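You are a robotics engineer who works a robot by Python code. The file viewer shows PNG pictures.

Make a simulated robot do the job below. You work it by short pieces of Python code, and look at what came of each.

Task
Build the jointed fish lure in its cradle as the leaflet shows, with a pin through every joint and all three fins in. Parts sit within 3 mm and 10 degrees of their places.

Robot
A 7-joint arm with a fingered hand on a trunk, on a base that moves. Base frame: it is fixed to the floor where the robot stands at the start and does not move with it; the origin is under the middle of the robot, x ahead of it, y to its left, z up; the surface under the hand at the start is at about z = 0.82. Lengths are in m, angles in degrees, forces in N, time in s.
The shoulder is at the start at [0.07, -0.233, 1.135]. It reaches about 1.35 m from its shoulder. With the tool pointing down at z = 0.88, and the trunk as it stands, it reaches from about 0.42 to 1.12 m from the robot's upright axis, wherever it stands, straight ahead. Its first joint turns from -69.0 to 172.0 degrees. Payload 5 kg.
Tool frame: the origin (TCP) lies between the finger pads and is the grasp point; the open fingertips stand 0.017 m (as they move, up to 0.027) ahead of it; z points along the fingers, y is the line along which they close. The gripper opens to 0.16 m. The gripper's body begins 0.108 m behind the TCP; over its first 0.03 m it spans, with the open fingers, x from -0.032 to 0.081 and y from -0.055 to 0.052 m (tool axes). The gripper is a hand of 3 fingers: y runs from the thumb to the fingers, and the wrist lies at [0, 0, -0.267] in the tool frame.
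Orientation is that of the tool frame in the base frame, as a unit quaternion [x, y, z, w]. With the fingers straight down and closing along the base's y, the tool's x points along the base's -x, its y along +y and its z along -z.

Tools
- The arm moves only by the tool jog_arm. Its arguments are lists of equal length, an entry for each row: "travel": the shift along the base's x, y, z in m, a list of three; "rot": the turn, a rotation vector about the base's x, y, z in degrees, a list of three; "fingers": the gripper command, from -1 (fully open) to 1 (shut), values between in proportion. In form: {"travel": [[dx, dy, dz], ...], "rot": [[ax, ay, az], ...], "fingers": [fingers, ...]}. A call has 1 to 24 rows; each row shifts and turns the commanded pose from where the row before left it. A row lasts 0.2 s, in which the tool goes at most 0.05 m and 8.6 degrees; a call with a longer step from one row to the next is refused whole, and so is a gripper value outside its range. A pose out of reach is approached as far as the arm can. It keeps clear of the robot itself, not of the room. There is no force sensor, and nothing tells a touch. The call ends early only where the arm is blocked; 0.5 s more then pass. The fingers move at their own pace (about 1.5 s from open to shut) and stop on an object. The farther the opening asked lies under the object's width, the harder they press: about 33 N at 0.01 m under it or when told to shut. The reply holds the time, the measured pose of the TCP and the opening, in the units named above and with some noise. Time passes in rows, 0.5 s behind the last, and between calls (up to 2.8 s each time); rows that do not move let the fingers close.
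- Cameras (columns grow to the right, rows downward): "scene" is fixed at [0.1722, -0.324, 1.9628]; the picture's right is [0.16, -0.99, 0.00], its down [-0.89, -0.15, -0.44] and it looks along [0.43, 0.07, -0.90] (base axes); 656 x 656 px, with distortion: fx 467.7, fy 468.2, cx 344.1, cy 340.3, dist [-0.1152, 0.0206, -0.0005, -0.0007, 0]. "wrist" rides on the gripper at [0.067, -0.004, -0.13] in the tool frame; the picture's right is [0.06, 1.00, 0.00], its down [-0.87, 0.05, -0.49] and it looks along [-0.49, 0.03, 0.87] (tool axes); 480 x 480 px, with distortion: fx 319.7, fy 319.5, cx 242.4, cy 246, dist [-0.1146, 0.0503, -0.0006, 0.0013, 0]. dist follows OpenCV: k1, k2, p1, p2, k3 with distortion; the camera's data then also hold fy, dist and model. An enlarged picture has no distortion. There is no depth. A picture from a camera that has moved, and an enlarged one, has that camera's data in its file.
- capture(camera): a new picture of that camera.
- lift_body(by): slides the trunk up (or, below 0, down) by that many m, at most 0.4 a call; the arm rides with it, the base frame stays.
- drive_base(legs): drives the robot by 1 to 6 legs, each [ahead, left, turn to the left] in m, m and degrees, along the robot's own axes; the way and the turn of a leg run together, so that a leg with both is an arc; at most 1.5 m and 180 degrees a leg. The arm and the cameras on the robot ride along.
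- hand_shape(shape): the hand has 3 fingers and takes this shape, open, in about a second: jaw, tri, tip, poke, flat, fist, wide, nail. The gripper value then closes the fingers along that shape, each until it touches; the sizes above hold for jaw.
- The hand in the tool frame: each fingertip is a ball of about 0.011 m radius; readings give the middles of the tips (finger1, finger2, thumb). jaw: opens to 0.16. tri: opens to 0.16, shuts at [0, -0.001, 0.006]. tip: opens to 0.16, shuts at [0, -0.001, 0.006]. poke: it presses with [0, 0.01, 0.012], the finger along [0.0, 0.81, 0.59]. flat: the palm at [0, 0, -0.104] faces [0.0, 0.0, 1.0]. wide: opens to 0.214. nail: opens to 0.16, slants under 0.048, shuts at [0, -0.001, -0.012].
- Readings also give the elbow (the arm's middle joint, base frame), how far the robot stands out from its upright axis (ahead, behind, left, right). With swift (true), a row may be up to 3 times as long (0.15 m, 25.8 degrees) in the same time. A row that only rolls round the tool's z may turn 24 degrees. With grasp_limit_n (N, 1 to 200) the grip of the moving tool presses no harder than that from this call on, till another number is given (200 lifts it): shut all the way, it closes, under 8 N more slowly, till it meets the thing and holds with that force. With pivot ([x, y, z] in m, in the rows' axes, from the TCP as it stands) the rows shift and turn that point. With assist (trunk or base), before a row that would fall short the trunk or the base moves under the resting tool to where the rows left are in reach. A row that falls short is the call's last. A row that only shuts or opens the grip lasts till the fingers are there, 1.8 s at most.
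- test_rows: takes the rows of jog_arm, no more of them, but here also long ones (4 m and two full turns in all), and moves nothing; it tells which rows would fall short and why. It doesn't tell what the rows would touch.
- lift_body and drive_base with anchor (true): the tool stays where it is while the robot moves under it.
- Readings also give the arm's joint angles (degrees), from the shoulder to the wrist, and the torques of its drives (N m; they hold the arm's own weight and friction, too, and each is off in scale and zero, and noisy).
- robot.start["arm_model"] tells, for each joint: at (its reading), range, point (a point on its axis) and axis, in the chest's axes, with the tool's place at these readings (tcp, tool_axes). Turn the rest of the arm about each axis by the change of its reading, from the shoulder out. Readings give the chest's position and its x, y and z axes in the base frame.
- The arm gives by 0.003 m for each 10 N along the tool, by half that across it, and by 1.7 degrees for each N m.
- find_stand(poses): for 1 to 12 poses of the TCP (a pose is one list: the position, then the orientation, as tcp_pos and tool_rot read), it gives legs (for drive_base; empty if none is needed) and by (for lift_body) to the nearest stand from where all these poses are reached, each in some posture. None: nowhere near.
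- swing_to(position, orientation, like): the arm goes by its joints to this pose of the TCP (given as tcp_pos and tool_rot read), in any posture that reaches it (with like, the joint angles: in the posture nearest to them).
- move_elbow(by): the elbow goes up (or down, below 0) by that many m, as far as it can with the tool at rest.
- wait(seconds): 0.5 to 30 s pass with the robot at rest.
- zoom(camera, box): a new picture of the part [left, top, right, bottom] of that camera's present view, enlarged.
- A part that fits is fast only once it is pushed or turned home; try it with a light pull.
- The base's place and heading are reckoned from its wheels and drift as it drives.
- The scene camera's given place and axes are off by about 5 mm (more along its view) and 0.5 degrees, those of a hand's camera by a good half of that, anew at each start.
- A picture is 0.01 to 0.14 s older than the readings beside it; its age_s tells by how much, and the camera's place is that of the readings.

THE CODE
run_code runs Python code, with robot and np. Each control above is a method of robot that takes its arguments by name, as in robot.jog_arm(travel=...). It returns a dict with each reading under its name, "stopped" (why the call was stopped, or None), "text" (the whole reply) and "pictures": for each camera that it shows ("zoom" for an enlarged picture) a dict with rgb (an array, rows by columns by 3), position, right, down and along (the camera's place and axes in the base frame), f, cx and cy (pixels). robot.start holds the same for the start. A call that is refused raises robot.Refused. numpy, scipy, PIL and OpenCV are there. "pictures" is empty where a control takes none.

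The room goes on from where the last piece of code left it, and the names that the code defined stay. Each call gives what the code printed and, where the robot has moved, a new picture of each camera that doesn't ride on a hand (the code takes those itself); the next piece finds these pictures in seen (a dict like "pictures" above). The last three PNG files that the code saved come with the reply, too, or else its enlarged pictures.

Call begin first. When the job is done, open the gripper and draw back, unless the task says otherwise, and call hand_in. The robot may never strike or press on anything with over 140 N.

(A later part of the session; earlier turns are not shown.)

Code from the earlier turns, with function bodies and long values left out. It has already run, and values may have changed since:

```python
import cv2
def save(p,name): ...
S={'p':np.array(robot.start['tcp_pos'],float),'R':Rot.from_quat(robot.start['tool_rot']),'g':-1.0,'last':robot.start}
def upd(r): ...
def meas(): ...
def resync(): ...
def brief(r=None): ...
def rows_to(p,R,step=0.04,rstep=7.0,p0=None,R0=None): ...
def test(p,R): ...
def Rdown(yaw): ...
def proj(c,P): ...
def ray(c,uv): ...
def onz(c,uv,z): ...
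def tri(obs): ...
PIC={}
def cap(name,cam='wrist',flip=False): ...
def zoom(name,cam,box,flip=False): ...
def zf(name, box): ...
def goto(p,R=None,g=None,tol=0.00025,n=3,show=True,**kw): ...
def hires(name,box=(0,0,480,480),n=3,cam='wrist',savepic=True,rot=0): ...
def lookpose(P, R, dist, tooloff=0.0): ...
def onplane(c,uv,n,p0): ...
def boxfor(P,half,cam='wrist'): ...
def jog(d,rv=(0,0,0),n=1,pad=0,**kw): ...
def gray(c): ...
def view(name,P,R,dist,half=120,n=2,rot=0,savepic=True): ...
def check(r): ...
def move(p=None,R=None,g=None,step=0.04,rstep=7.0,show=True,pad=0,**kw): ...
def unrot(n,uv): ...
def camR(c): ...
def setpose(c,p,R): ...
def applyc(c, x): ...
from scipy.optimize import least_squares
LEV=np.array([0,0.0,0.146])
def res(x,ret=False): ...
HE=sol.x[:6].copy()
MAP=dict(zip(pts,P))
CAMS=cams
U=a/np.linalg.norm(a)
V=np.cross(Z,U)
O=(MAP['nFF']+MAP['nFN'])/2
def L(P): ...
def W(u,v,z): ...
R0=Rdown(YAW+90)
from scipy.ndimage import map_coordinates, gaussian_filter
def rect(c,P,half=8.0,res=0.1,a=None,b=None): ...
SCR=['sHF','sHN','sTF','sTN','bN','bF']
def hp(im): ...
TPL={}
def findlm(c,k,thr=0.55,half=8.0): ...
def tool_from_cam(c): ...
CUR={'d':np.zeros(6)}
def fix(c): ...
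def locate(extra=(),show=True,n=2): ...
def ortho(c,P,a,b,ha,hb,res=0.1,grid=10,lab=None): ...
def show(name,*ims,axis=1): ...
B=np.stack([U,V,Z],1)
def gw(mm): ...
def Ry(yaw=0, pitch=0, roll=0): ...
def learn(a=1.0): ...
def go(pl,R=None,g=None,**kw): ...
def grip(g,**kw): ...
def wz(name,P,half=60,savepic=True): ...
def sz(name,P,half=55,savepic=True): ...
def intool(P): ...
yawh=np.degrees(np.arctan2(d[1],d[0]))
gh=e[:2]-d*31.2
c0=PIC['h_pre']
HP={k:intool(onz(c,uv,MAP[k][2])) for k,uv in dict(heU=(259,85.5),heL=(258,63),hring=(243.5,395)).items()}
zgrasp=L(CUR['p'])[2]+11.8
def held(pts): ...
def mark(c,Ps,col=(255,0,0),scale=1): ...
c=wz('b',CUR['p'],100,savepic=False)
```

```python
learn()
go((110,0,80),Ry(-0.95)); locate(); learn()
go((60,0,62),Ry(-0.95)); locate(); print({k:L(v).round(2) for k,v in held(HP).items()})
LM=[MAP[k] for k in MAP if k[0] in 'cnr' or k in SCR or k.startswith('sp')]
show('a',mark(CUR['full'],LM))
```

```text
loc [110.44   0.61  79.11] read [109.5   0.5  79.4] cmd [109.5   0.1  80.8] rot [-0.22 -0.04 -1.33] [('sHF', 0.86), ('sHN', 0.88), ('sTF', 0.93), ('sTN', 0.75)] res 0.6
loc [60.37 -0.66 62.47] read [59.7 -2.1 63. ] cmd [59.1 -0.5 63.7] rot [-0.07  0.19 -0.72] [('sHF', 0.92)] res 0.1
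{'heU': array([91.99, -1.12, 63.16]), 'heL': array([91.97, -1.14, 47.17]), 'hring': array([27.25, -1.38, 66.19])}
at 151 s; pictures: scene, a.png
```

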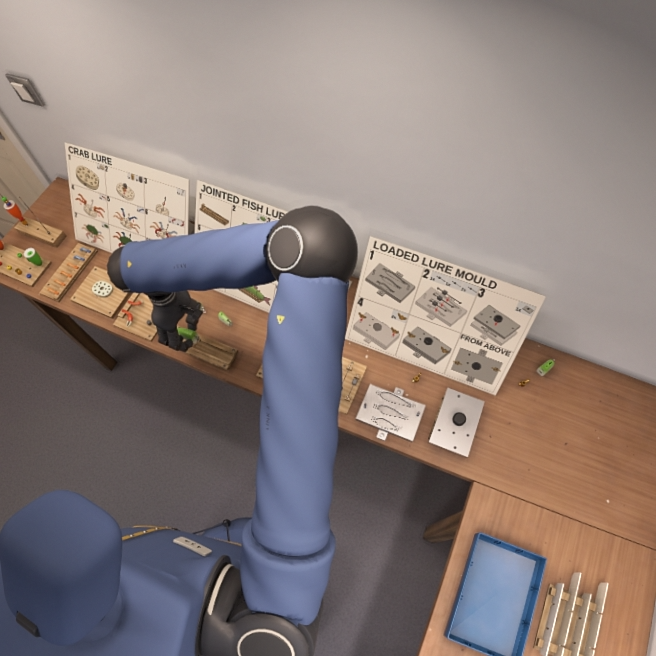

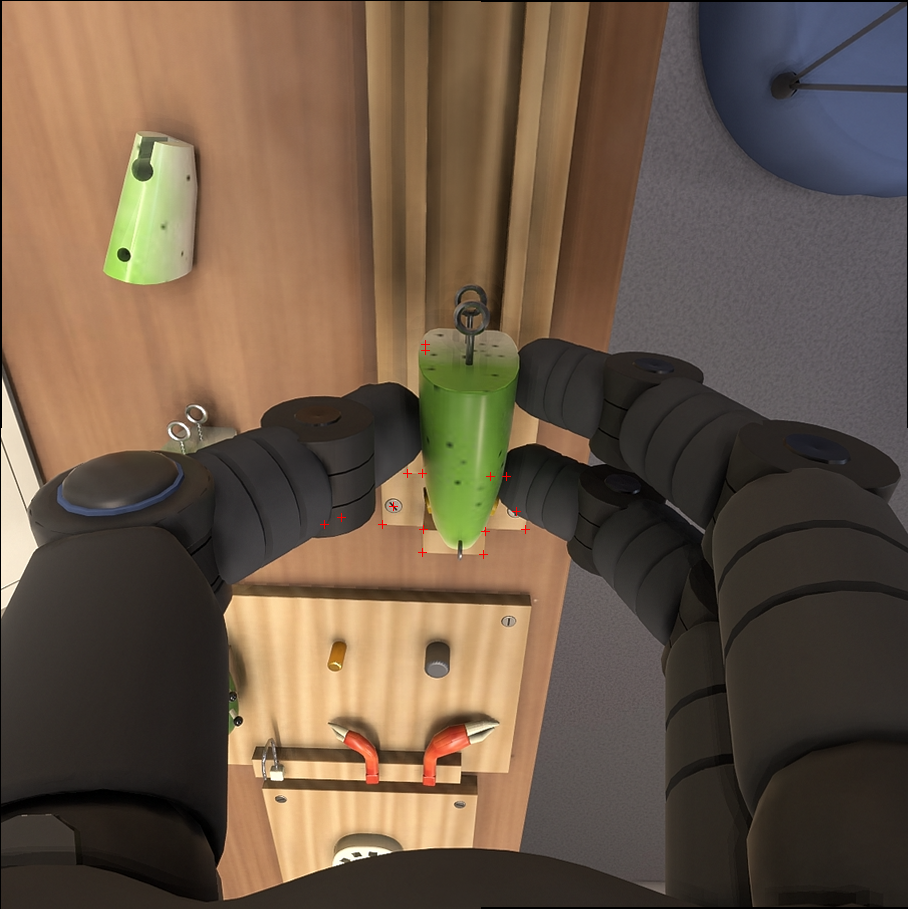

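```python
cprev=CUR['full']
MAP['xS'],rs=tri([(CAMS['C1'],(543.5,827)),(CAMS['C2'],(108.5,708.5))]); print(L(MAP['xS']),rs)
TPL['xS']=np.mean([hp(rect(CAMS[n],MAP['xS'],8))[42:-42,42:-42] for n in ('C1','C2')],0).astype(np.float32)
from scipy.ndimage import label
def blob(c,P,half=5.0,amin=5,amax=22,frac=0.5,ret=False):
    uv=proj(c,P)[0]; H,Wd=c['rgb'].shape[:2]
    if not(10<uv[0]<Wd-10 and 10<uv[1]<H-10): return None
    im=rect(c,P,half,0.05); g=gaussian_filter(im[...,1].astype(np.float32),1.5); n=g.shape[0]; h=(n-1)/2
    yy,xx=np.mgrid[:n,:n]; r=np.hypot(xx-h,yy-h)*0.05
    gi=np.where(r<3.0,gaussian_filter(g,8),1e9); j,i=np.unravel_index(gi.argmin(),g.shape)
    r2=np.hypot(xx-i,yy-j)*0.05; lo=gi[j,i]; hi=np.median(g[(r2>2.9)&(r2<3.6)])
    if hi<1.5*lo: return None
    lab,_=label(g<lo+frac*(hi-lo)); 
    if lab[j,i]==0: return None
    m=lab==lab[j,i]; A=m.sum()*0.0025
    if not(amin<A<amax): return None
    Q=np.array(P)+((xx[m].mean()-h)*U-(yy[m].mean()-h)*V)*0.05e-3
    return (Q,A) if ret else (proj(c,Q)[0],A)
BL={'s4hole'}
def edges(c):
    out=[]; H,Wd=c['rgb'].shape[:2]
    for sgn in (1,-1):
        for u in range(5,175,15):
            P=W(u,sgn*29.8,0); uv=proj(c,P)[0]
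            if not(20<uv[0]<Wd-20 and 20<uv[1]<H-20): continue
            if sgn*(L(c['position'])[1])>29: continue
            im=rect(c,P,3.5).astype(np.float32); pr=im.mean(1)   # rows: +v first
            if sgn<0: pr=pr[::-1]
            if im.min(2).max()<20 or (pr[:,0]/(pr[:,2]+1)).min()<1.35: continue
            q=gaussian_filter(np.log(pr[:,1]+5),1.5,order=1); k=q[8:-8].argmax()+8
            if q[k]<0.02 or k in (8,len(q)-9): continue
            dk=0.5*(q[k-1]-q[k+1])/(q[k-1]-2*q[k]+q[k+1])
            out.append((P,proj(c,P-sgn*V*(k+dk-35)*1e-4)[0]))
    return out
def locate(show=True,n=2,c=None,man=()):
    if c is None: c=hires('_full',(0,0,480,480),n,savepic=False)
    c0=applyc(c,HE)
    ob=[(k,findlm(c0,k)) for k in TPL]+[(k,blob(c0,MAP[k])) for k in BL]; ob=[(k,o) for k,o in ob if o is not None]+[(k,(np.array(uv),1)) for k,uv in man]
    ed=edges(c0)
    def f(d):
        cc=applyc(c0,d); out=[(d[:3]+np.cross(d[3:],LEV))/0.0007,d[3:]/0.002]
        for k,(uv,s) in ob: out.append((proj(cc,MAP[k])[0]-uv)/c['f']/0.0005)
        for P,uv in ed:
            a,b=proj(cc,[P,P+U*0.005]); t=(b-a)/np.linalg.norm(b-a); out.append([(t[0]*(uv-a)[1]-t[1]*(uv-a)[0])/c['f']/0.001])
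        return np.concatenate(out)
    s=least_squares(f,np.zeros(6),x_scale=0.001,loss='soft_l1'); CUR['d']=s.x
    cc=applyc(c0,s.x); p,R=tool_from_cam(cc); CUR['p']=p; CUR['R']=R; CUR['full']=cc; CUR['res']=s.fun; CUR['ob']=ob; CUR['ed']=ed
    if show: print('loc',L(p).round(2),'read',L(meas()[0]).round(1),'cmd',L(S['p']).round(1),'rot',((R*R0.inv()).as_rotvec(degrees=True)@B).round(2),[k for k,o in ob],len(ed),'res',np.abs(s.fun[6:]).max().round(1) if len(s.fun)>6 else None)
    return p,R
locate(); print(CUR['res'].round(1)); learn()
go((42.3,0,52),Ry(-0.95),step=0.01); locate(); print(CUR['res'].round(1)); print({k:L(v).round(2) for k,v in held(HP).items()})
```

```text
[-68.8633 -27.8964  -3.4577] [0.0002 0.0002]
loc [60.81 -0.94 62.91] read [59.7 -2.1 63. ] cmd [59.1 -0.5 63.7] rot [ 0.05  0.25 -0.85] ['sHF', 'xS', 's4hole'] 14 res 1.1
[-0.5 -0.6 -0.9 -0.4 -1.7  0.6  0.  -0.3 -0.1  0.4 -1.1  0.1 -0.1 -0.5 -0.5 -0.7 -0.9 -1.  -1.1  0.4  0.4  0.5  0.4  0.3  0.3  0.1]
loc [40.87  0.26 51.66] read [39.7  0.8 50.8] cmd [40.6  0.4 52.8] rot [ 0.03  0.19 -0.85] ['sHF', 'xS', 's4hole'] 13 res 1.1
[ 1.8 -1.2  0.7 -1.1 -0.2 -0.1  0.2 -0.1  0.2  0.5 -0.6  0.  -0.1 -0.5 -0.7 -1.1 -0.9 -1.  -0.8  0.5  0.6  0.7  0.7  0.7  0.6]
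{'heU': array([72.48, -0.27, 52.35]), 'heL': array([72.47, -0.26, 36.36]), 'hring': array([ 7.75, -0.37, 55.38])}
at 152 s; pictures: scene, 300_zoom.png, 301_zoom.png, 302_zoom.png
```

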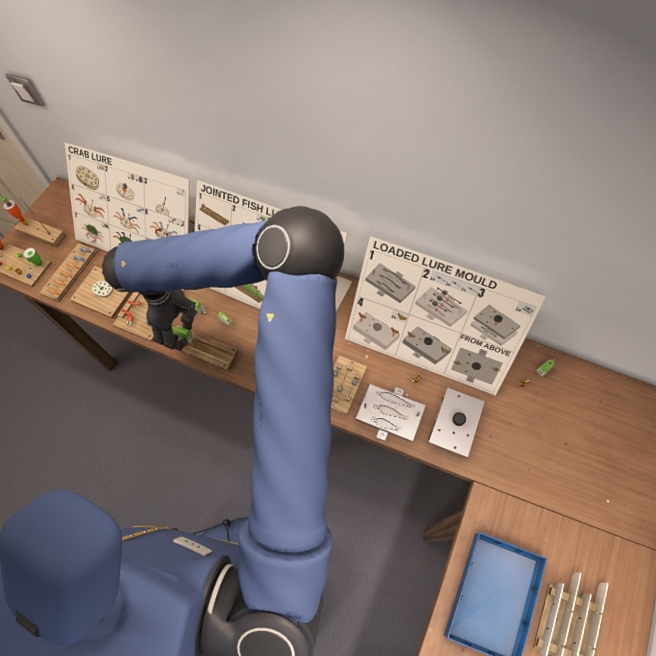

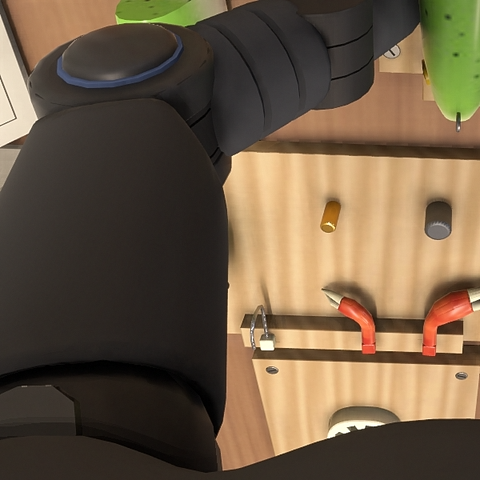

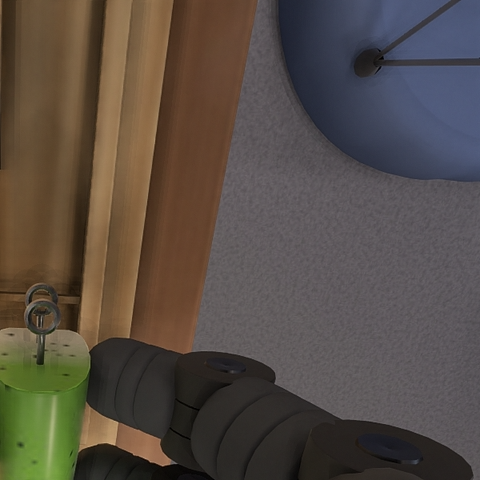

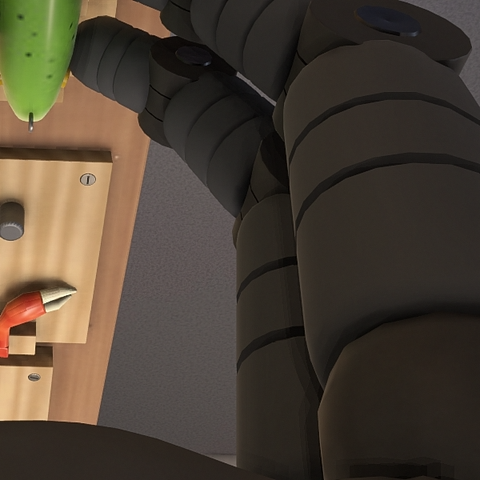

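```python
import inspect
def edges(c):
    out=[]; H,Wd=c['rgb'].shape[:2]
    for sgn in (1,-1):
        for u in range(5,175,15):
            P=W(u,sgn*29.97,0); uv=proj(c,P)[0]
            if not(20<uv[0]<Wd-20 and 20<uv[1]<H-20): continue
            if sgn*(L(c['position'])[1])>29: continue
            im=rect(c,P,3.5).astype(np.float32); pr=im.mean(1)
            if sgn<0: pr=pr[::-1]
            if im.min(2).max()<20 or (pr[:,0]/(pr[:,2]+1)).min()<1.35: continue
            q=gaussian_filter(np.log(pr[:,1]+5),1.5,order=1); k=q[8:-8].argmax()+8
            if q[k]<0.02 or k in (8,len(q)-9): continue
            dk=0.5*(q[k-1]-q[k+1])/(q[k-1]-2*q[k]+q[k+1])
            out.append((P,proj(c,P-sgn*V*(k+dk-35)*1e-4)[0]))
    return out
def hl(pts): print({k:L(v).round(2) for k,v in held(pts).items()})
learn()
go((42.3,0,36),step=0.004); locate(); hl(HP)
c=wz('b',CUR['p'],110,savepic=False); show('b',mark(c,list(held(HP).values())+LM,scale=2)); sz('a',W(40,0,10),50);
```

```text
loc [42.2   0.55 36.08] read [41.6 -0.  36.2] cmd [42.   0.1 37.1] rot [ 0.06 -0.28 -0.88] ['sHF', 'sHN', 'xS', 's4hole'] 12 res 43.4
{'heU': array([73.81, -0.  , 37.03]), 'heL': array([73.92,  0.02, 21.04]), 'hring': array([ 9.05, -0.08, 39.52])}
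at 153 s; pictures: scene, b.png, a.png
```

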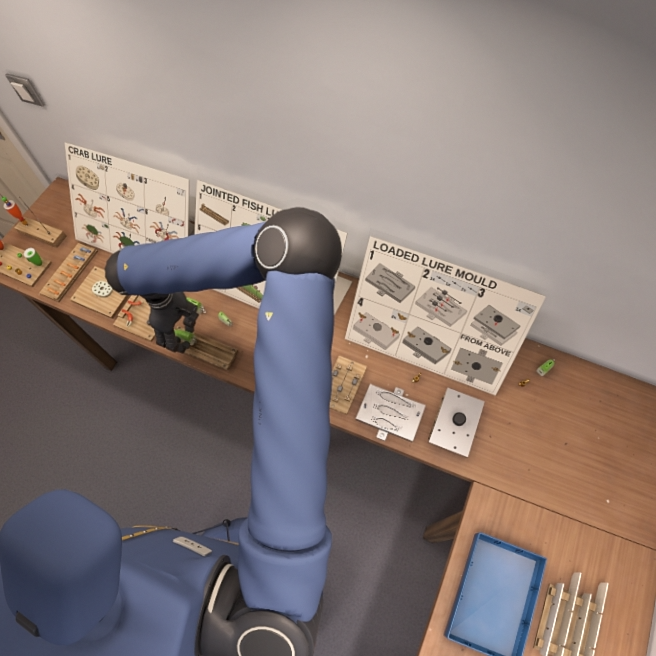

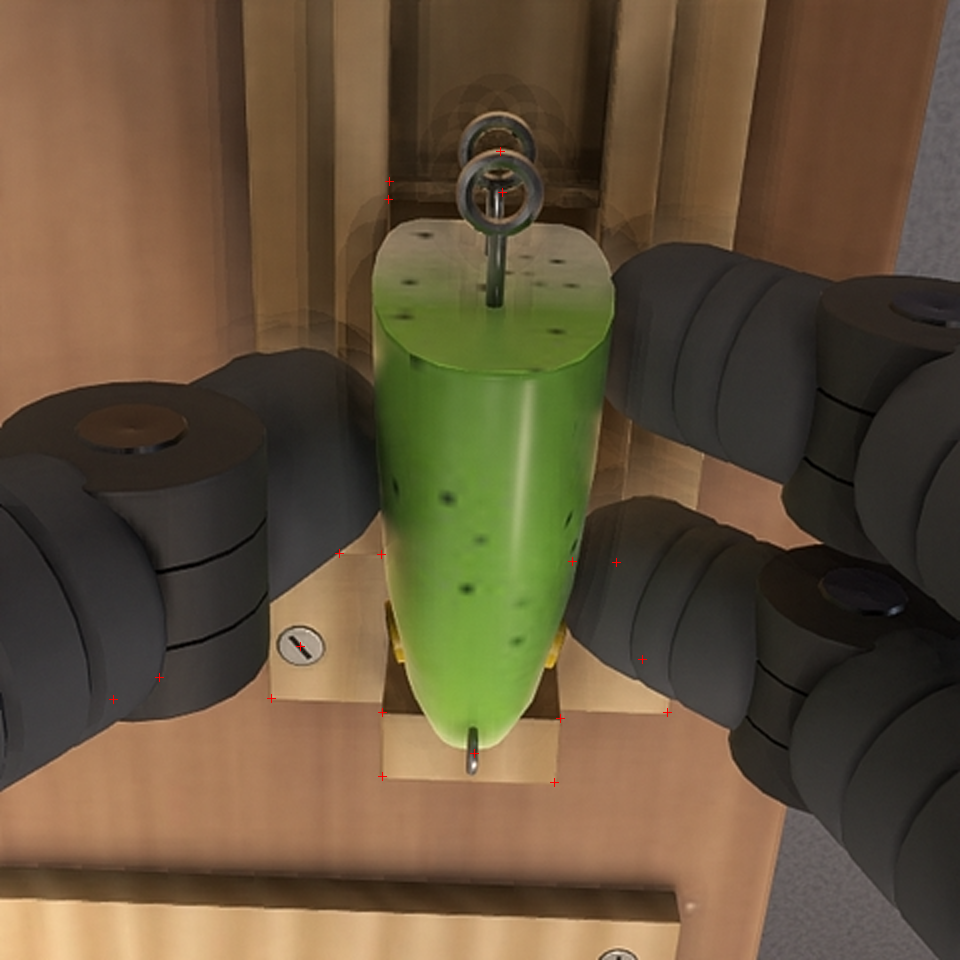

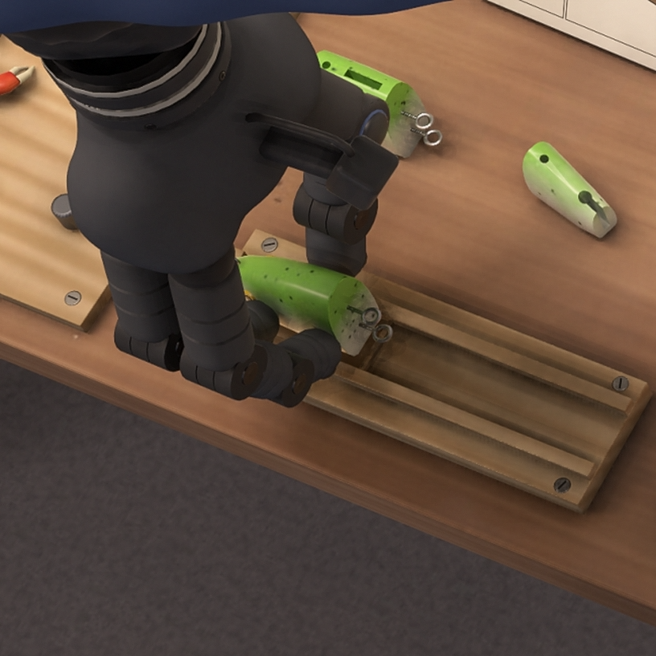

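```python
def locate(show=True,n=2,c=None,man=()):
    if c is None: c=hires('_full',(0,0,480,480),n,savepic=False)
    c0=applyc(c,HE)
    ob=[(k,findlm(c0,k,half=7.0)) for k in TPL]+[(k,blob(c0,MAP[k])) for k in BL]; ob=[(k,o) for k,o in ob if o is not None]+[(k,(np.array(uv),1)) for k,uv in man]
    ed=edges(c0)
    def f(d):
        cc=applyc(c0,d); out=[(d[:3]+np.cross(d[3:],LEV))/0.0007,d[3:]/0.002]
        for k,(uv,s) in ob: out.append((proj(cc,MAP[k])[0]-uv)/c['f']/0.0005)
        for P,uv in ed:
            a,b=proj(cc,[P,P+U*0.005]); t=(b-a)/np.linalg.norm(b-a); out.append([(t[0]*(uv-a)[1]-t[1]*(uv-a)[0])/c['f']/0.001])
        return np.concatenate(out)
    for it in range(12):
        s=least_squares(f,np.zeros(6),x_scale=0.001,loss='soft_l1')
        e=np.concatenate([np.abs(s.fun[6:6+2*len(ob)]).reshape(-1,2).max(1) if ob else [],np.abs(s.fun[6+2*len(ob):])])
        if len(e)==0 or e.max()<4: break
        k=int(e.argmax())
        if k<len(ob): ob.pop(k)
        else: ed.pop(k-len(ob))
    CUR['d']=s.x
    cc=applyc(c0,s.x); p,R=tool_from_cam(cc); CUR['p']=p; CUR['R']=R; CUR['full']=cc; CUR['res']=s.fun; CUR['ob']=ob; CUR['ed']=ed
    if show: print('loc',L(p).round(2),'read',L(meas()[0]).round(1),'cmd',L(S['p']).round(1),'rot',((R*R0.inv()).as_rotvec(degrees=True)@B).round(2),[k for k,o in ob],len(ed),'res',np.abs(s.fun[6:]).max().round(1) if len(s.fun)>6 else None)
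    return p,R
def oz(c,uv,z,scale=1): return L(onz(c,(np.array(uv,float)+0.5)/scale-0.5,O[2]+z/1e3)).round(2)
print('rear bottom edge',oz(PIC['b'],(494,221),8.2,2))
locate(); hl(HP); learn()
go((42.3,0.5,31.5),step=0.002); locate(); hl(HP)
go((42.3,0.5,27.7),step=0.002); locate(); hl(HP)
c=wz('b',CUR['p'],110,savepic=False); show('b',mark(c,list(held(HP).values())+LM,scale=2))
```

```text
rear bottom edge [62.9   0.03  8.2 ]
loc [42.27  0.49 36.05] read [41.6 -0.  36.2] cmd [42.   0.1 37.1] rot [ 0.1  -0.27 -0.85] ['sHF', 'xS', 's4hole'] 12 res 0.4
{'heU': array([73.87, -0.04, 37.  ]), 'heL': array([73.98, -0.01, 21.  ]), 'hring': array([ 9.11, -0.15, 39.5 ])}
loc [42.21  0.6  31.85] read [41.6  1.5 32. ] cmd [42.   0.1 32.6] rot [ 0.09 -0.3  -0.86] ['sHF', 'xS', 's4hole'] 11 res 0.4
{'heU': array([73.82,  0.07, 32.81]), 'heL': array([73.94,  0.1 , 16.82]), 'hring': array([ 9.06, -0.04, 35.28])}
loc [42.41  0.34 27.57] read [42.7 -0.1 27.7] cmd [42.   0.1 28.8] rot [ 0.15 -0.26 -0.87] ['sHF', 'sHN', 'xS', 's4hole'] 11 res 0.6
{'heU': array([74.02, -0.21, 28.51]), 'heL': array([74.13, -0.16, 12.52]), 'hring': array([ 9.26, -0.3 , 31.02])}
at 155 s; pictures: scene, b.png
```

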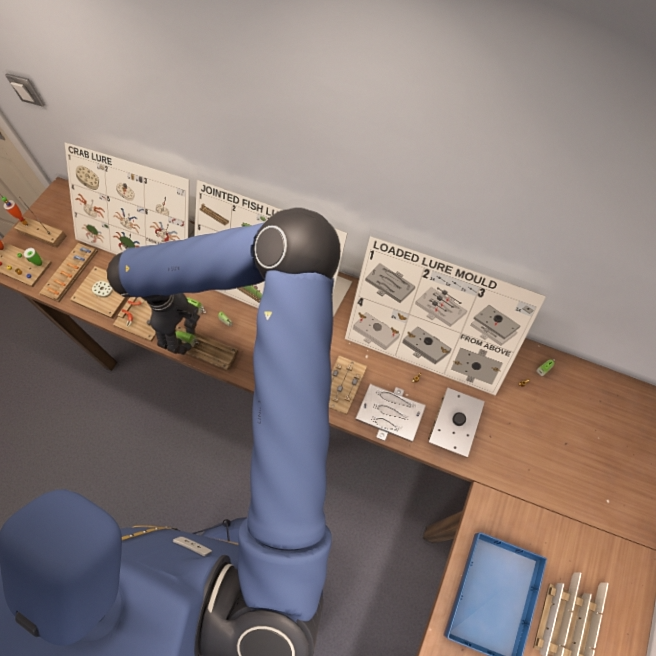

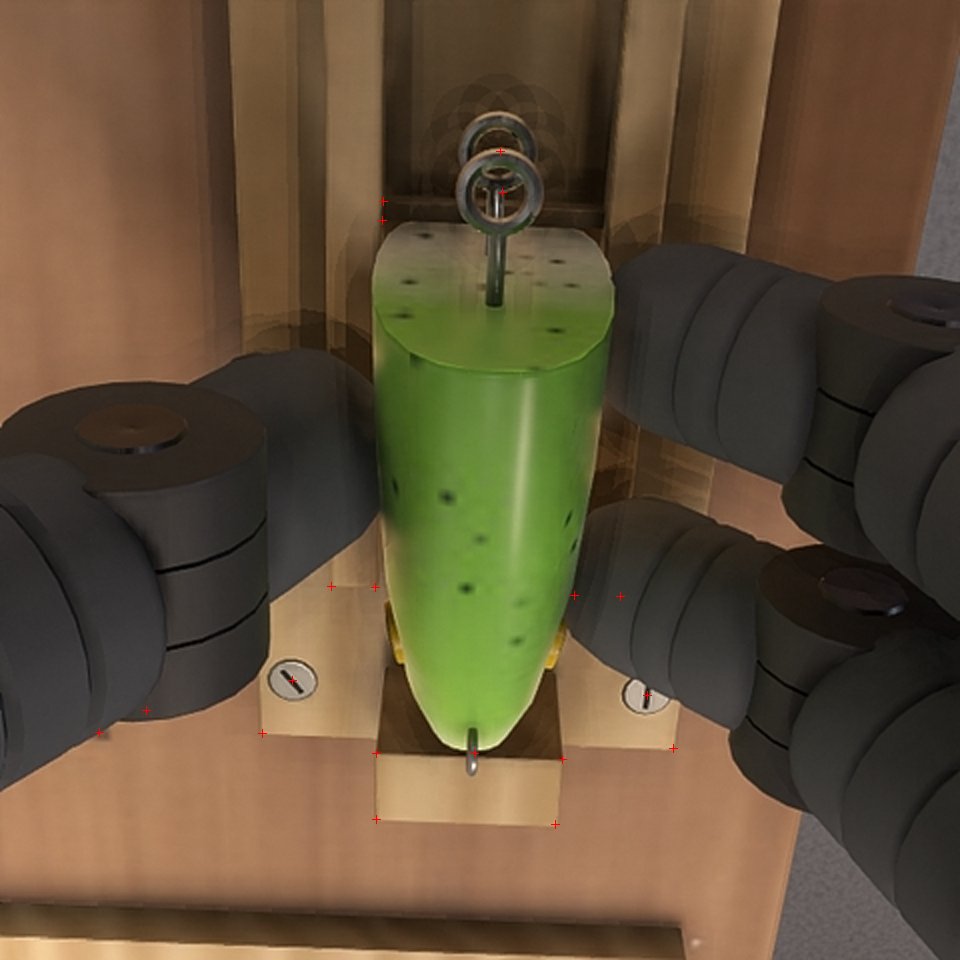

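```python
grip(gw(38)); locate(); c1=wz('h1',W(45,0,25),110,savepic=False)
go((42.3,0.5,70),step=0.01); go((105,0,75)); locate(); learn(); c2=wz('h2',W(45,0,25),70,savepic=False)
show('b',cv2.resize(c1['rgb'],None,fx=1.5,fy=1.5),cv2.resize(c2['rgb'],None,fx=1.5,fy=1.5))
```

```text
w 0.0376 [[15.5, 28.9, 6.9], [-14.7, 29.2, 6.0], [0.1, -31.3, 5.1]]
loc [42.41  0.31 27.94] read [42.7 -0.2 28. ] cmd [42.   0.1 28.8] rot [ 0.13 -0.26 -0.87] ['sHF', 'sHN', 'xS', 's4hole'] 12 res 0.7
loc [105.36  -0.89  75.5 ] read [104.6  -1.   75.5] cmd [104.7  -0.4  76.1] rot [ 0.1  -0.2  -0.84] ['sHF', 'sHN', 'sTF', 'sTN', 'xS', 's4hole'] 20 res 0.7
at 159 s; pictures: scene, b.png
```

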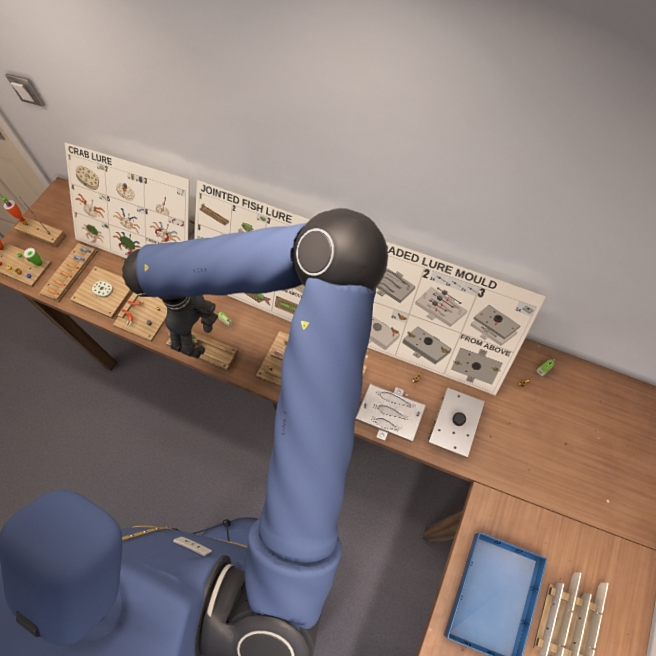

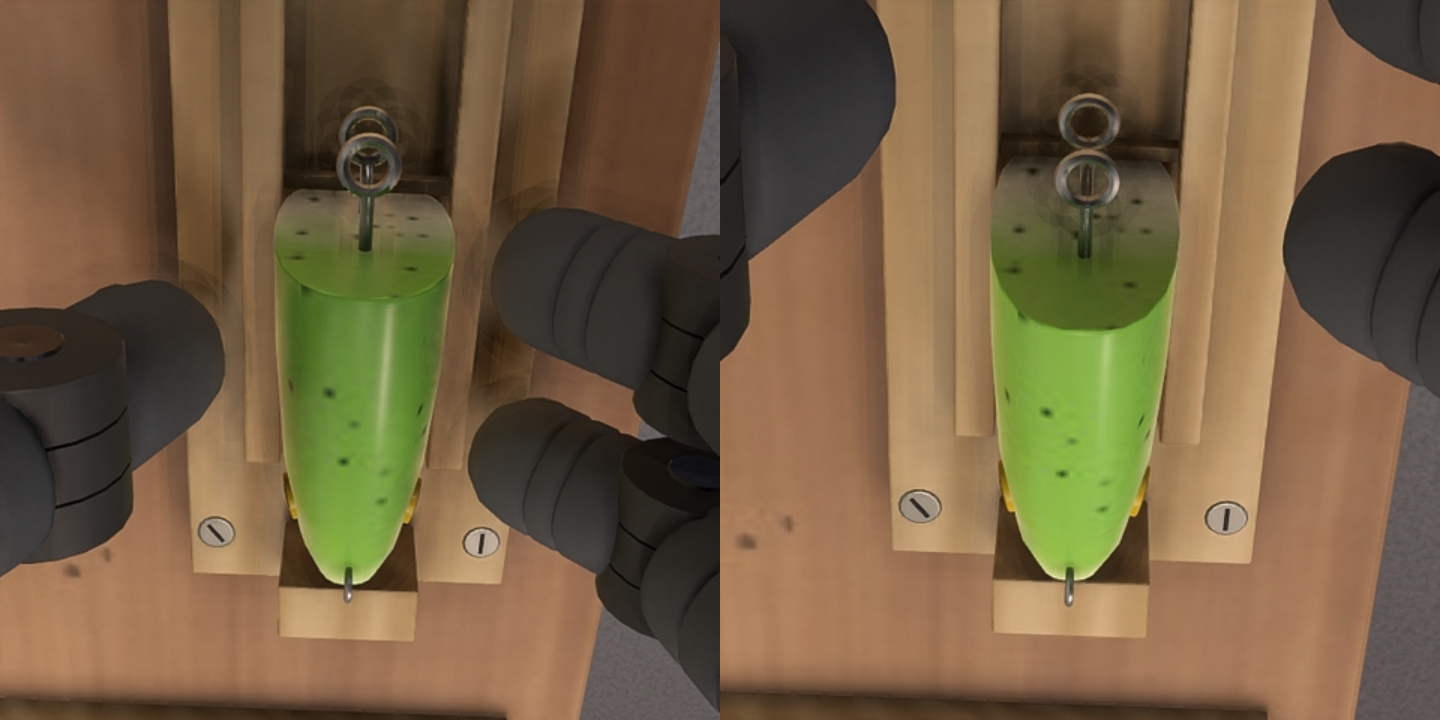

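```python
def ds(uv,s): return (np.array(uv,float)+0.5)/s-0.5
for n_,a,b,z in (('eU',(369,166.5),(367,181.5),28.7),('eL',(368,135),(369,121.5),12.7),('ring',(348,584),(349,586),31.5)):
    print(n_,L(tri([(c1,ds(a,1.5)),(c2,ds(b,1.5))])[0]).round(2),oz(c1,a,z,1.5),oz(c2,b,z,1.5))
go((60,98,75),Ry(0)); go((30,98,62),Ry(0)); locate(); learn(); c=wz('b',W(10,98,20),90,savepic=False); show('b',mark(c,[MAP[k] for k in MAP if k.startswith('s2')],scale=1.5))
```

```text
eU [74.23  0.26 29.23] [74.1   0.25 28.7 ] [73.94  0.26 28.7 ]
eL [74.42  0.27 13.  ] [74.36  0.3  12.7 ] [74.27  0.23 12.7 ]
ring [11.04  0.29 32.85] [10.    0.29 31.5 ] [ 9.79  0.26 31.5 ]
loc [30.56 97.08 61.73] read [30.5 96.8 61. ] cmd [29.4 98.5 62.6] rot [-0.34  0.27 -0.26] ['s4hole'] 2 res 0.2
at 161 s; pictures: scene, b.png
```

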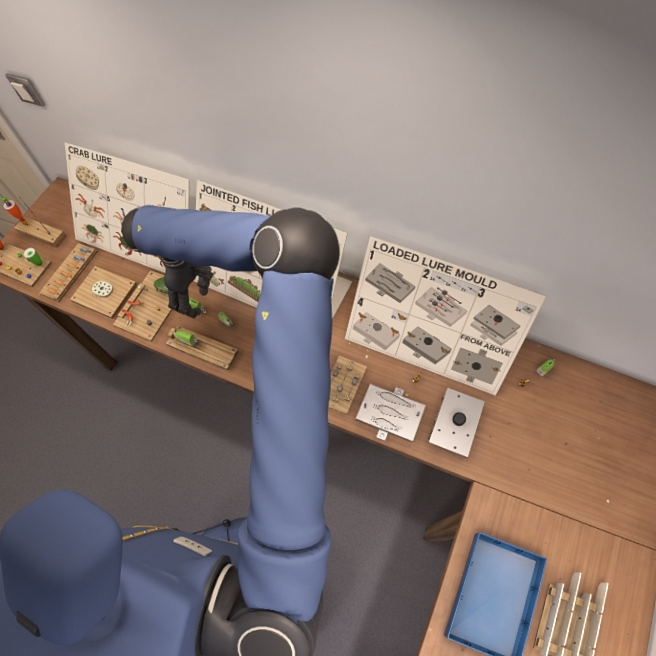

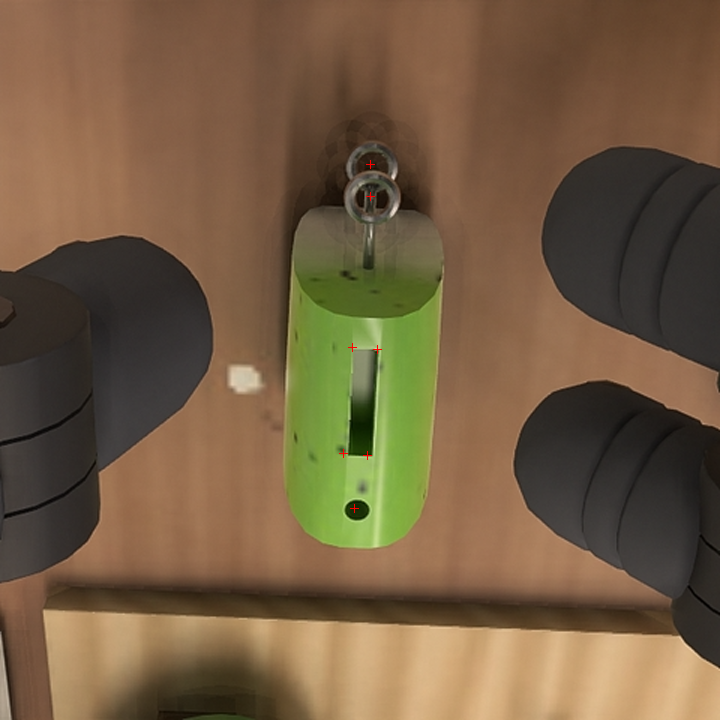

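```python
BL={'s4hole','s2hole'}
go((4.5,98.2,55),Ry(-0.2)); locate(); learn()
go((4.5,98.2,16.2),step=0.008); locate(); 
c=wz('s2pre',CUR['p'],100,savepic=False); a=mark(c,[MAP[k] for k in MAP if k.startswith('s2')],scale=1.5)
show('b',a)
```

```text
loc [ 4.46 98.85 55.96] read [ 3.7 98.6 56. ] cmd [ 3.3 99.7 55.8] rot [ 0.06 -0.29 -0.31] ['sHN', 's2hole'] 1 res 1.1
loc [ 3.78 98.73 15.7 ] read [ 3.2 98.4 15.5] cmd [ 3.4 99.  16.1] rot [ 0.08 -0.28 -0.28] ['s2hole'] 0 res 0.0
at 164 s; pictures: scene, b.png
```

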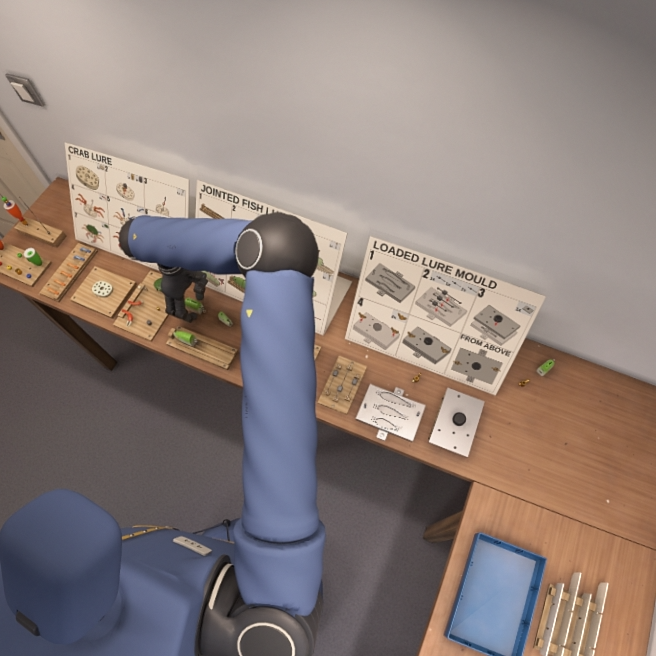

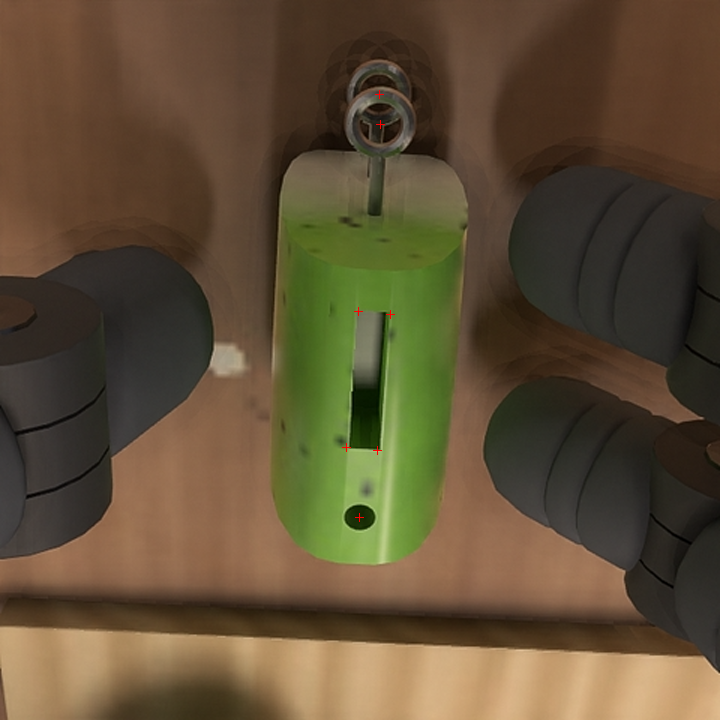

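```python
def reloc(c,picks,scale=1):
    man=[]
    for k,uv in picks.items():
        o,d=ray(c,ds(uv,scale)); man.append((k,proj(CUR['full'],o+d*0.2)[0]))
    locate(c=PIC['_full'],man=man)
    return setpose(c,CUR['full']['position'],camR(CUR['full']))
c=reloc(PIC['s2pre'],dict(s2eU=(380.5,122),s2eL=(379.5,92)),1.5)
S2={k:intool(MAP[k]) for k in MAP if k.startswith('s2')}; zg2=L(CUR['p'])[2]+11.8; print(S2,zg2)
BL={'s4hole'}
grip(1.0,grasp_limit_n=7)
locate(); c1=wz('s2post',CUR['p'],100,savepic=False); a=mark(c1,held(S2).values(),scale=1.5)
go((4.5,98.2,30),step=0.005); go((4.5,98.2,70),step=0.015); locate(); c2=wz('s2up',CUR['p'],100,savepic=False); b=mark(c2,held(S2).values(),scale=1.5)
show('b',a,b)
```

```text
loc [ 3.48 98.73 15.28] read [ 3.2 98.4 15.5] cmd [ 3.4 99.  16.1] rot [ 0.08 -0.27 -0.26] ['s2hole', 's2eU', 's2eL'] 0 res 0.3
{'s2hole': array([-10.9143,   0.5145, -18.6962]), 's2eU': array([31.0254,  0.4415,  1.1278]), 's2eL': array([30.9464,  0.5424, 15.7034]), 's2sFF': array([ -0.7585,  -1.5546, -19.5417]), 's2sFN': array([ -1.3133,   1.9632, -19.0021]), 's2sRF': array([ 15.4877,  -1.1862, -17.6134]), 's2sRN': array([ 15.1019,   2.3655, -17.1873])} 27.079108041150512
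w 0.0214 [[15.2, 20.8, 6.1], [-15.0, 21.4, 6.1], [-0.2, -22.1, 4.2]]
loc [ 3.58 98.77 16.02] read [ 3.2 98.3 15.6] cmd [ 3.4 99.  16.1] rot [ 0.08 -0.27 -0.27] [] 0 res None
loc [ 2.38 99.78 68.93] read [ 2.4 99.8 70.3] cmd [ 3.4 99.  69.9] rot [ 0.06 -0.03  0.27] ['sHN', 's4hole'] 1 res 0.9
at 168 s; pictures: scene, b.png
```

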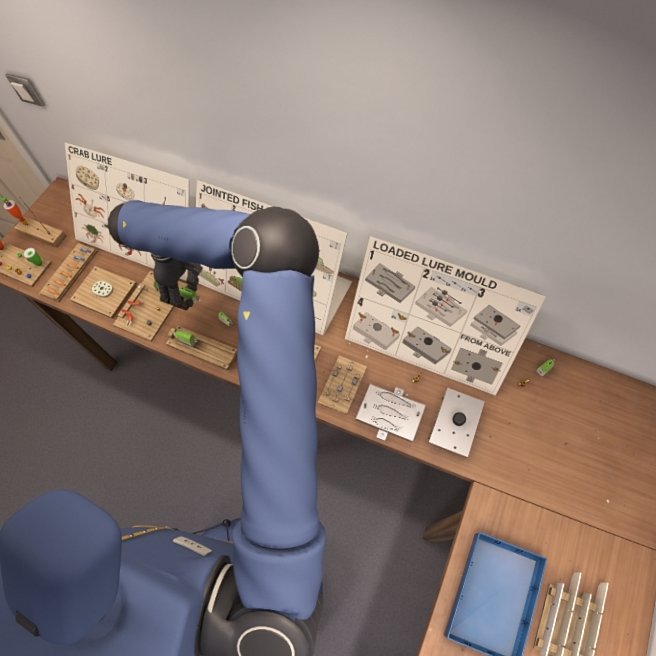

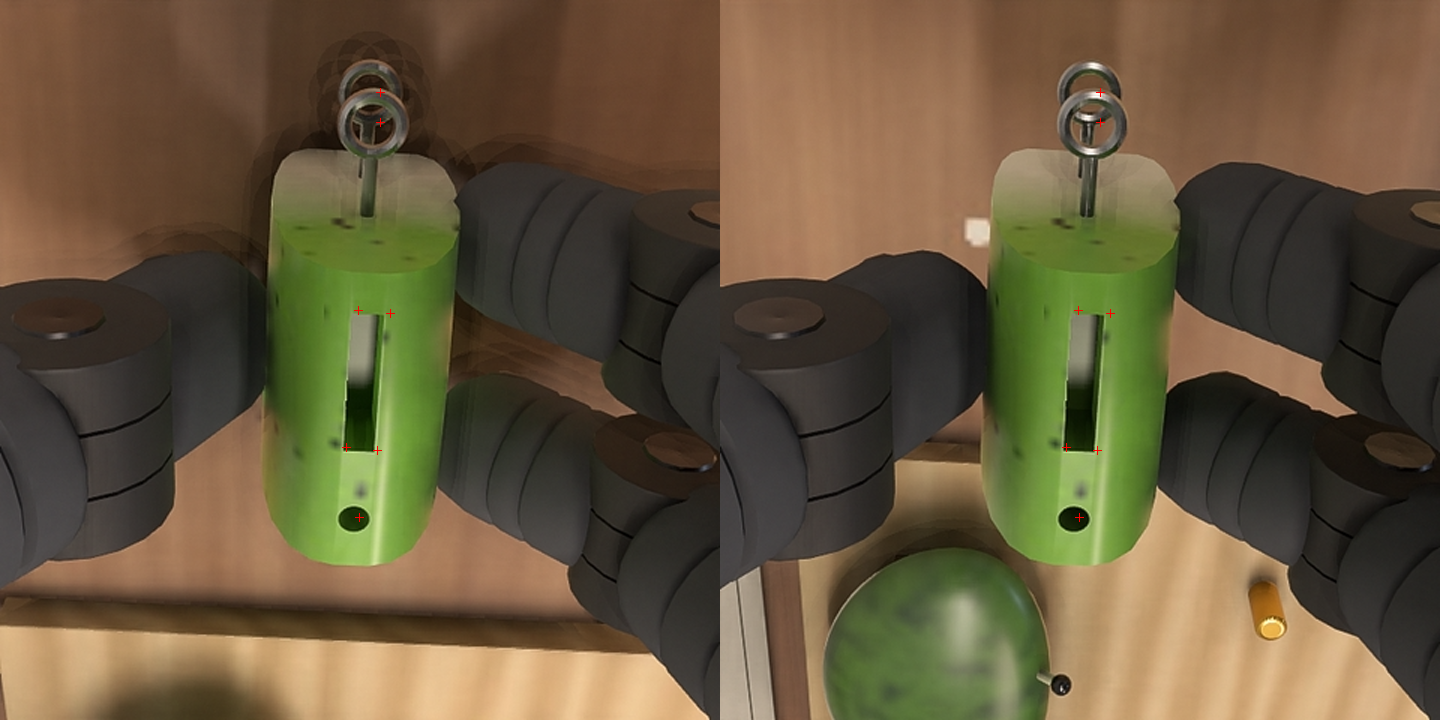

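```python
def heldpt(c,uv,zt,scale=1):
    p,R=tool_from_cam(c); n=R.apply([0,0,1]); P=onplane(c,ds(uv,scale),n,p+n*zt/1e3); return R.inv().apply(P-p)*1e3
H2={k:heldpt(c2,uv,S2[k][2],1.5) for k,uv in dict(s2hole=(353.5,519),s2eU=(372,124),s2eL=(369,93)).items()}; print(H2)
def aim(pts,key,target,R):
    # TCP (local mm) so that held point key is at target (u,v,z)
    return np.array(target,float)-(R.apply(pts[key]))@B
Rs=Ry(0.3)
go((60,50,90),Rs); go((112,0,75)); locate(); learn(); hl(H2)
z2=zg2+H2['s2hole'][2]*-1; print('hole height',z2)
go(aim(H2,'s2hole',(100,0.26,z2+12),Rs),step=0.01); locate(); learn(); hl(H2)
c=wz('b',CUR['p'],110,savepic=False); show('b',mark(c,held(H2).values(),scale=1.5))
```

```text
{'s2hole': array([-11.2728,  -0.1372, -18.6962]), 's2eU': array([30.7273, -0.5158,  1.1278]), 's2eL': array([30.7615, -0.7935, 15.7034])}
loc [111.1    1.67  74.37] read [109.9   1.   74.9] cmd [110.9   0.8  74.9] rot [-0.03 -0.01  0.64] ['sHF', 'sHN', 'sTF', 'sTN', 'xS', 's4hole'] 18 res 1.1
{'s2hole': array([99.82,  1.69, 93.06]), 's2eU': array([141.82,   2.53,  73.24]), 's2eL': array([141.85,   2.8 ,  58.67])}
hole height 45.77526326803424
loc [111.22  -0.21  38.37] read [111.   -0.8  38.8] cmd [111.   -0.7  39.6] rot [-0.14  0.    0.12] ['sHF', 'sHN', 'sTF', 'sTN', 'xS', 's4hole'] 18 res 0.9
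{'s2hole': array([99.95, -0.05, 57.07]), 's2eU': array([141.95,   0.36,  37.24]), 's2eL': array([141.98,   0.61,  22.67])}
at 171 s; pictures: scene, b.png
```

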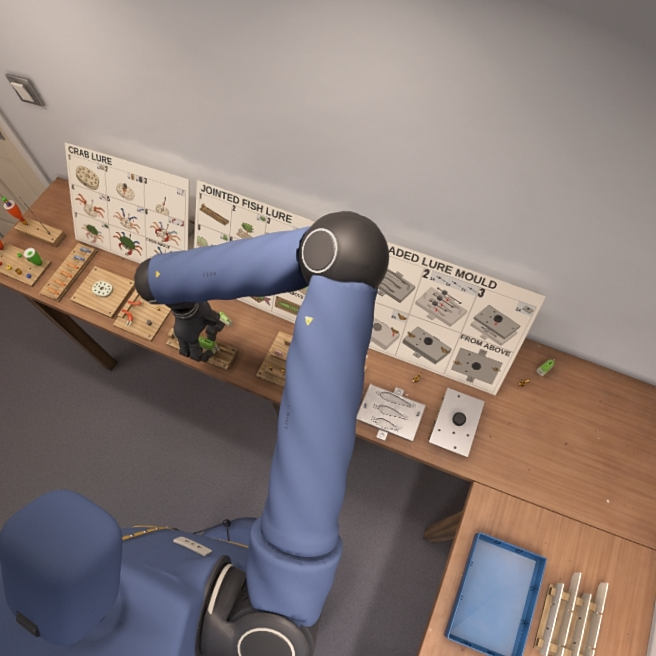

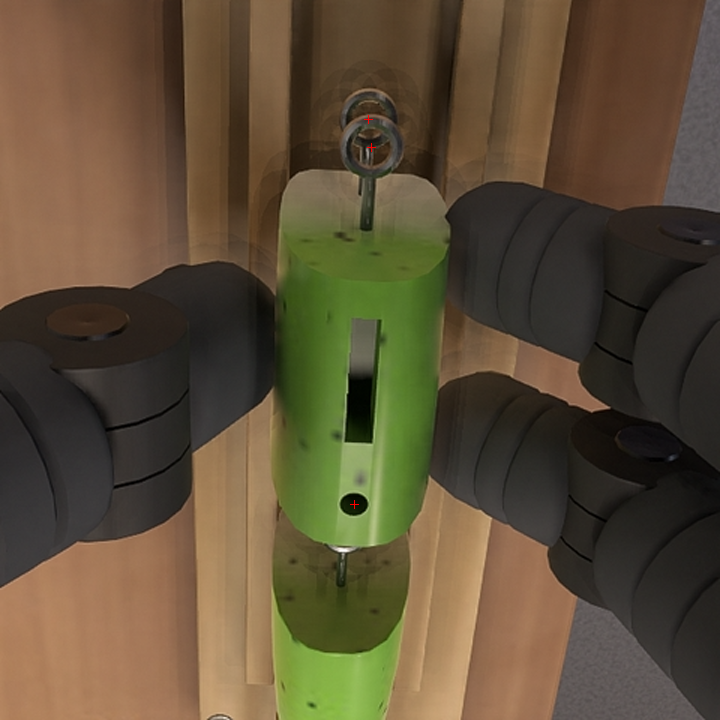

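```python
Rs=Ry(-0.5)
go(aim(H2,'s2hole',(96,0.26,z2+3),Rs),Rs,step=0.004); locate(); learn(); hl(H2)
go(aim(H2,'s2hole',(92,0.26,z2+0.4),Rs),Rs,step=0.003); locate(); learn(); hl(H2)
go(aim(H2,'s2hole',(86.5,0.26,z2+0.4),Rs),Rs,step=0.003); locate(); hl(H2)
c=wz('b',CUR['p'],110,savepic=False); show('b',mark(c,held(H2).values(),scale=1.5)); sz('a',W(80,0,20),45);
```

```text
loc [107.22  -0.11  30.16] read [106.5  -0.1  30.6] cmd [107.1  -0.5  31.3] rot [ 0.34  0.26 -0.39] ['sHF', 'sHN', 'sTF', 'sTN', 'xS'] 16 res 0.7
{'s2hole': array([96.03, -0.  , 48.91]), 's2eU': array([137.95,   0.21,  28.9 ]), 's2eL': array([137.92,   0.57,  14.32])}
loc [103.1   -0.22  27.97] read [102.6  -0.   27.6] cmd [103.1  -0.3  28.6] rot [-0.01 -0.36 -0.36] ['sHF', 'sHN', 'sTF', 'sTN', 'xS', 's4hole'] 16 res 0.7
{'s2hole': array([91.71, -0.  , 46.59]), 's2eU': array([133.83,   0.1 ,  27.03]), 's2eL': array([133.96,   0.38,  12.46])}
loc [98.   -0.17 27.99] read [97.1  0.8 27.7] cmd [97.8 -0.1 28.1] rot [-0.23  0.17 -0.87] ['sHF', 'sHN', 'sTF', 'sTN', 'xS', 's4hole'] 17 res 1.0
{'s2hole': array([86.79,  0.22, 46.72]), 's2eU': array([128.73,  -0.12,  26.77]), 's2eL': array([128.72,   0.1 ,  12.19])}
at 174 s; pictures: scene, b.png, a.png
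```

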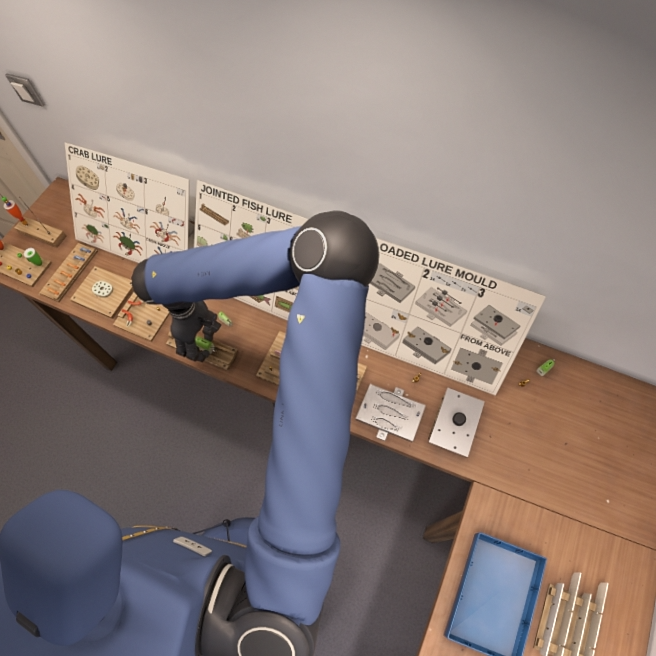

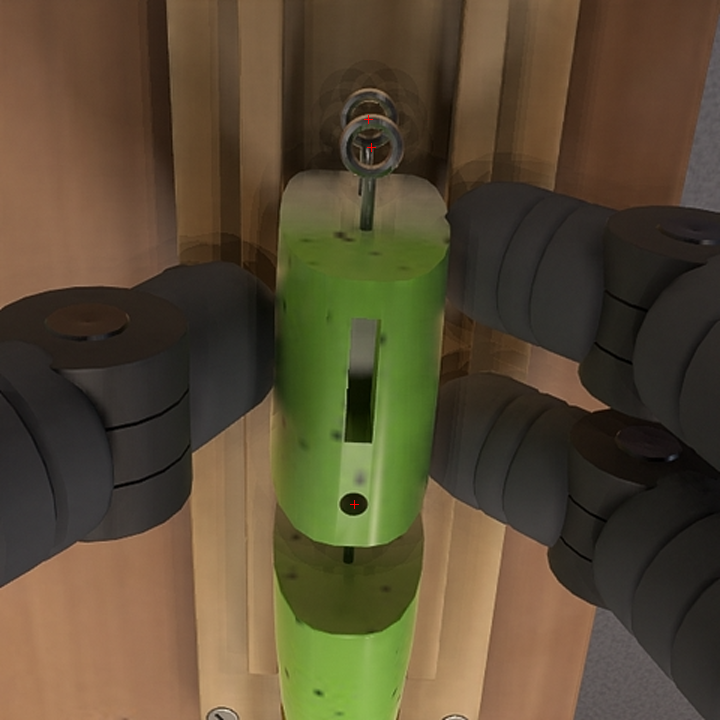

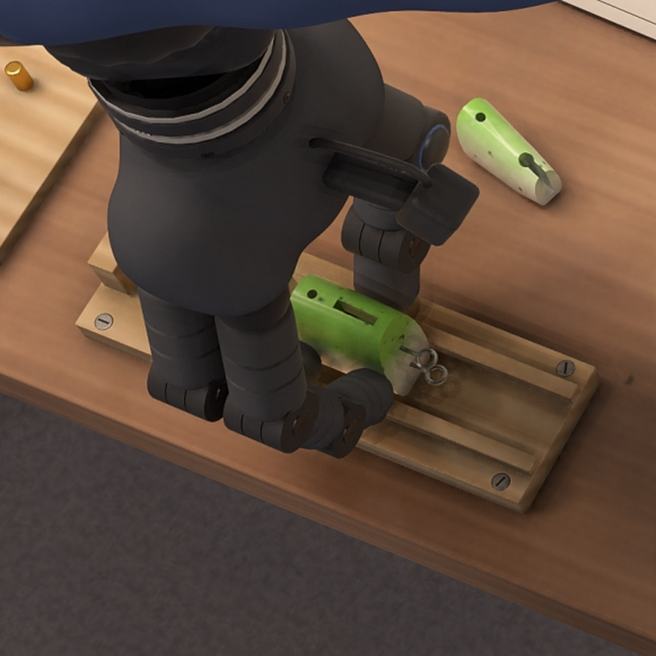

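```python
def track(cref,cnew,P,half=5,search=3):
    T=hp(rect(cref,P,half+2))[20:-20,20:-20]; I=hp(rect(cnew,P,half+search+2))[20:-20,20:-20]
    m=cv2.matchTemplate(I,T,cv2.TM_CCOEFF_NORMED); j,i=np.unravel_index(m.argmax(),m.shape); h=(m.shape[0]-1)/2
    return np.array([(i-h)*0.1,-(j-h)*0.1,m.max()]).round(2)
def holeinhand(c,pts,key):
    o=blob(c,held(pts)[key],ret=True)
    return None if o is None else (intool(o[0])-pts[key]).round(2)
cref=CUR['full']; Ph=W(42,0,44.5)
learn(0.7)
for u in (83.5,80.5,77.5):
    go(aim(H2,'s2hole',(u,0.26,z2+0.2),Rs),Rs,step=0.0015); locate(); hl(H2); learn(0.5)
    th=track(cref,CUR['full'],Ph); sl=holeinhand(CUR['full'],H2,'s2hole'); print('head',th,'slip',sl)
    if abs(th[0])>0.6 or np.abs(sl).max()>0.6: break
c=wz('b',CUR['p'],110,savepic=False); show('b',mark(c,held(H2).values(),scale=1.5))
```

```text
loc [94.48  0.24 27.44] read [93.6 -1.  27.1] cmd [94.6  0.1 27.6] rot [-0.07  0.02 -0.48] ['sHF', 'sHN', 'sTF', 'sTN', 'xS', 's4hole'] 15 res 1.2
{'s2hole': array([83.21,  0.49, 46.14]), 's2eU': array([125.21,   0.5 ,  26.3 ]), 's2eL': array([125.24,   0.76,  11.73])}
head [-0.2   0.1   0.99] slip [ 0.02 -0.2  -0.  ]
loc [92.63  0.69 27.45] read [92.   0.2 26.7] cmd [91.8 -0.1 27.5] rot [-0.12  0.09 -0.5 ] ['sHF', 'sHN', 'sTF', 'sTN', 'xS', 's4hole'] 16 res 1.0
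{'s2hole': array([81.39,  0.96, 46.16]), 's2eU': array([123.36,   0.93,  26.27]), 's2eL': array([123.37,   1.18,  11.7 ])}
head [-0.2   0.2   0.98] slip [ 0.06 -0.17 -0.  ]
loc [89.43  0.08 27.12] read [88.4 -0.7 27.7] cmd [88.4 -0.4 27.4] rot [-0.08  0.11 -0.52] ['sHF', 'sHN', 'sTF', 'sTN', 'xS', 's4hole'] 16 res 1.2
{'s2hole': array([78.2 ,  0.35, 45.84]), 's2eU': array([120.16,   0.32,  25.94]), 's2eL': array([120.17,   0.57,  11.36])}
head [-0.3   0.1   0.96] slip [-0.06 -0.44 -0.  ]
at 177 s; pictures: scene, b.png
```

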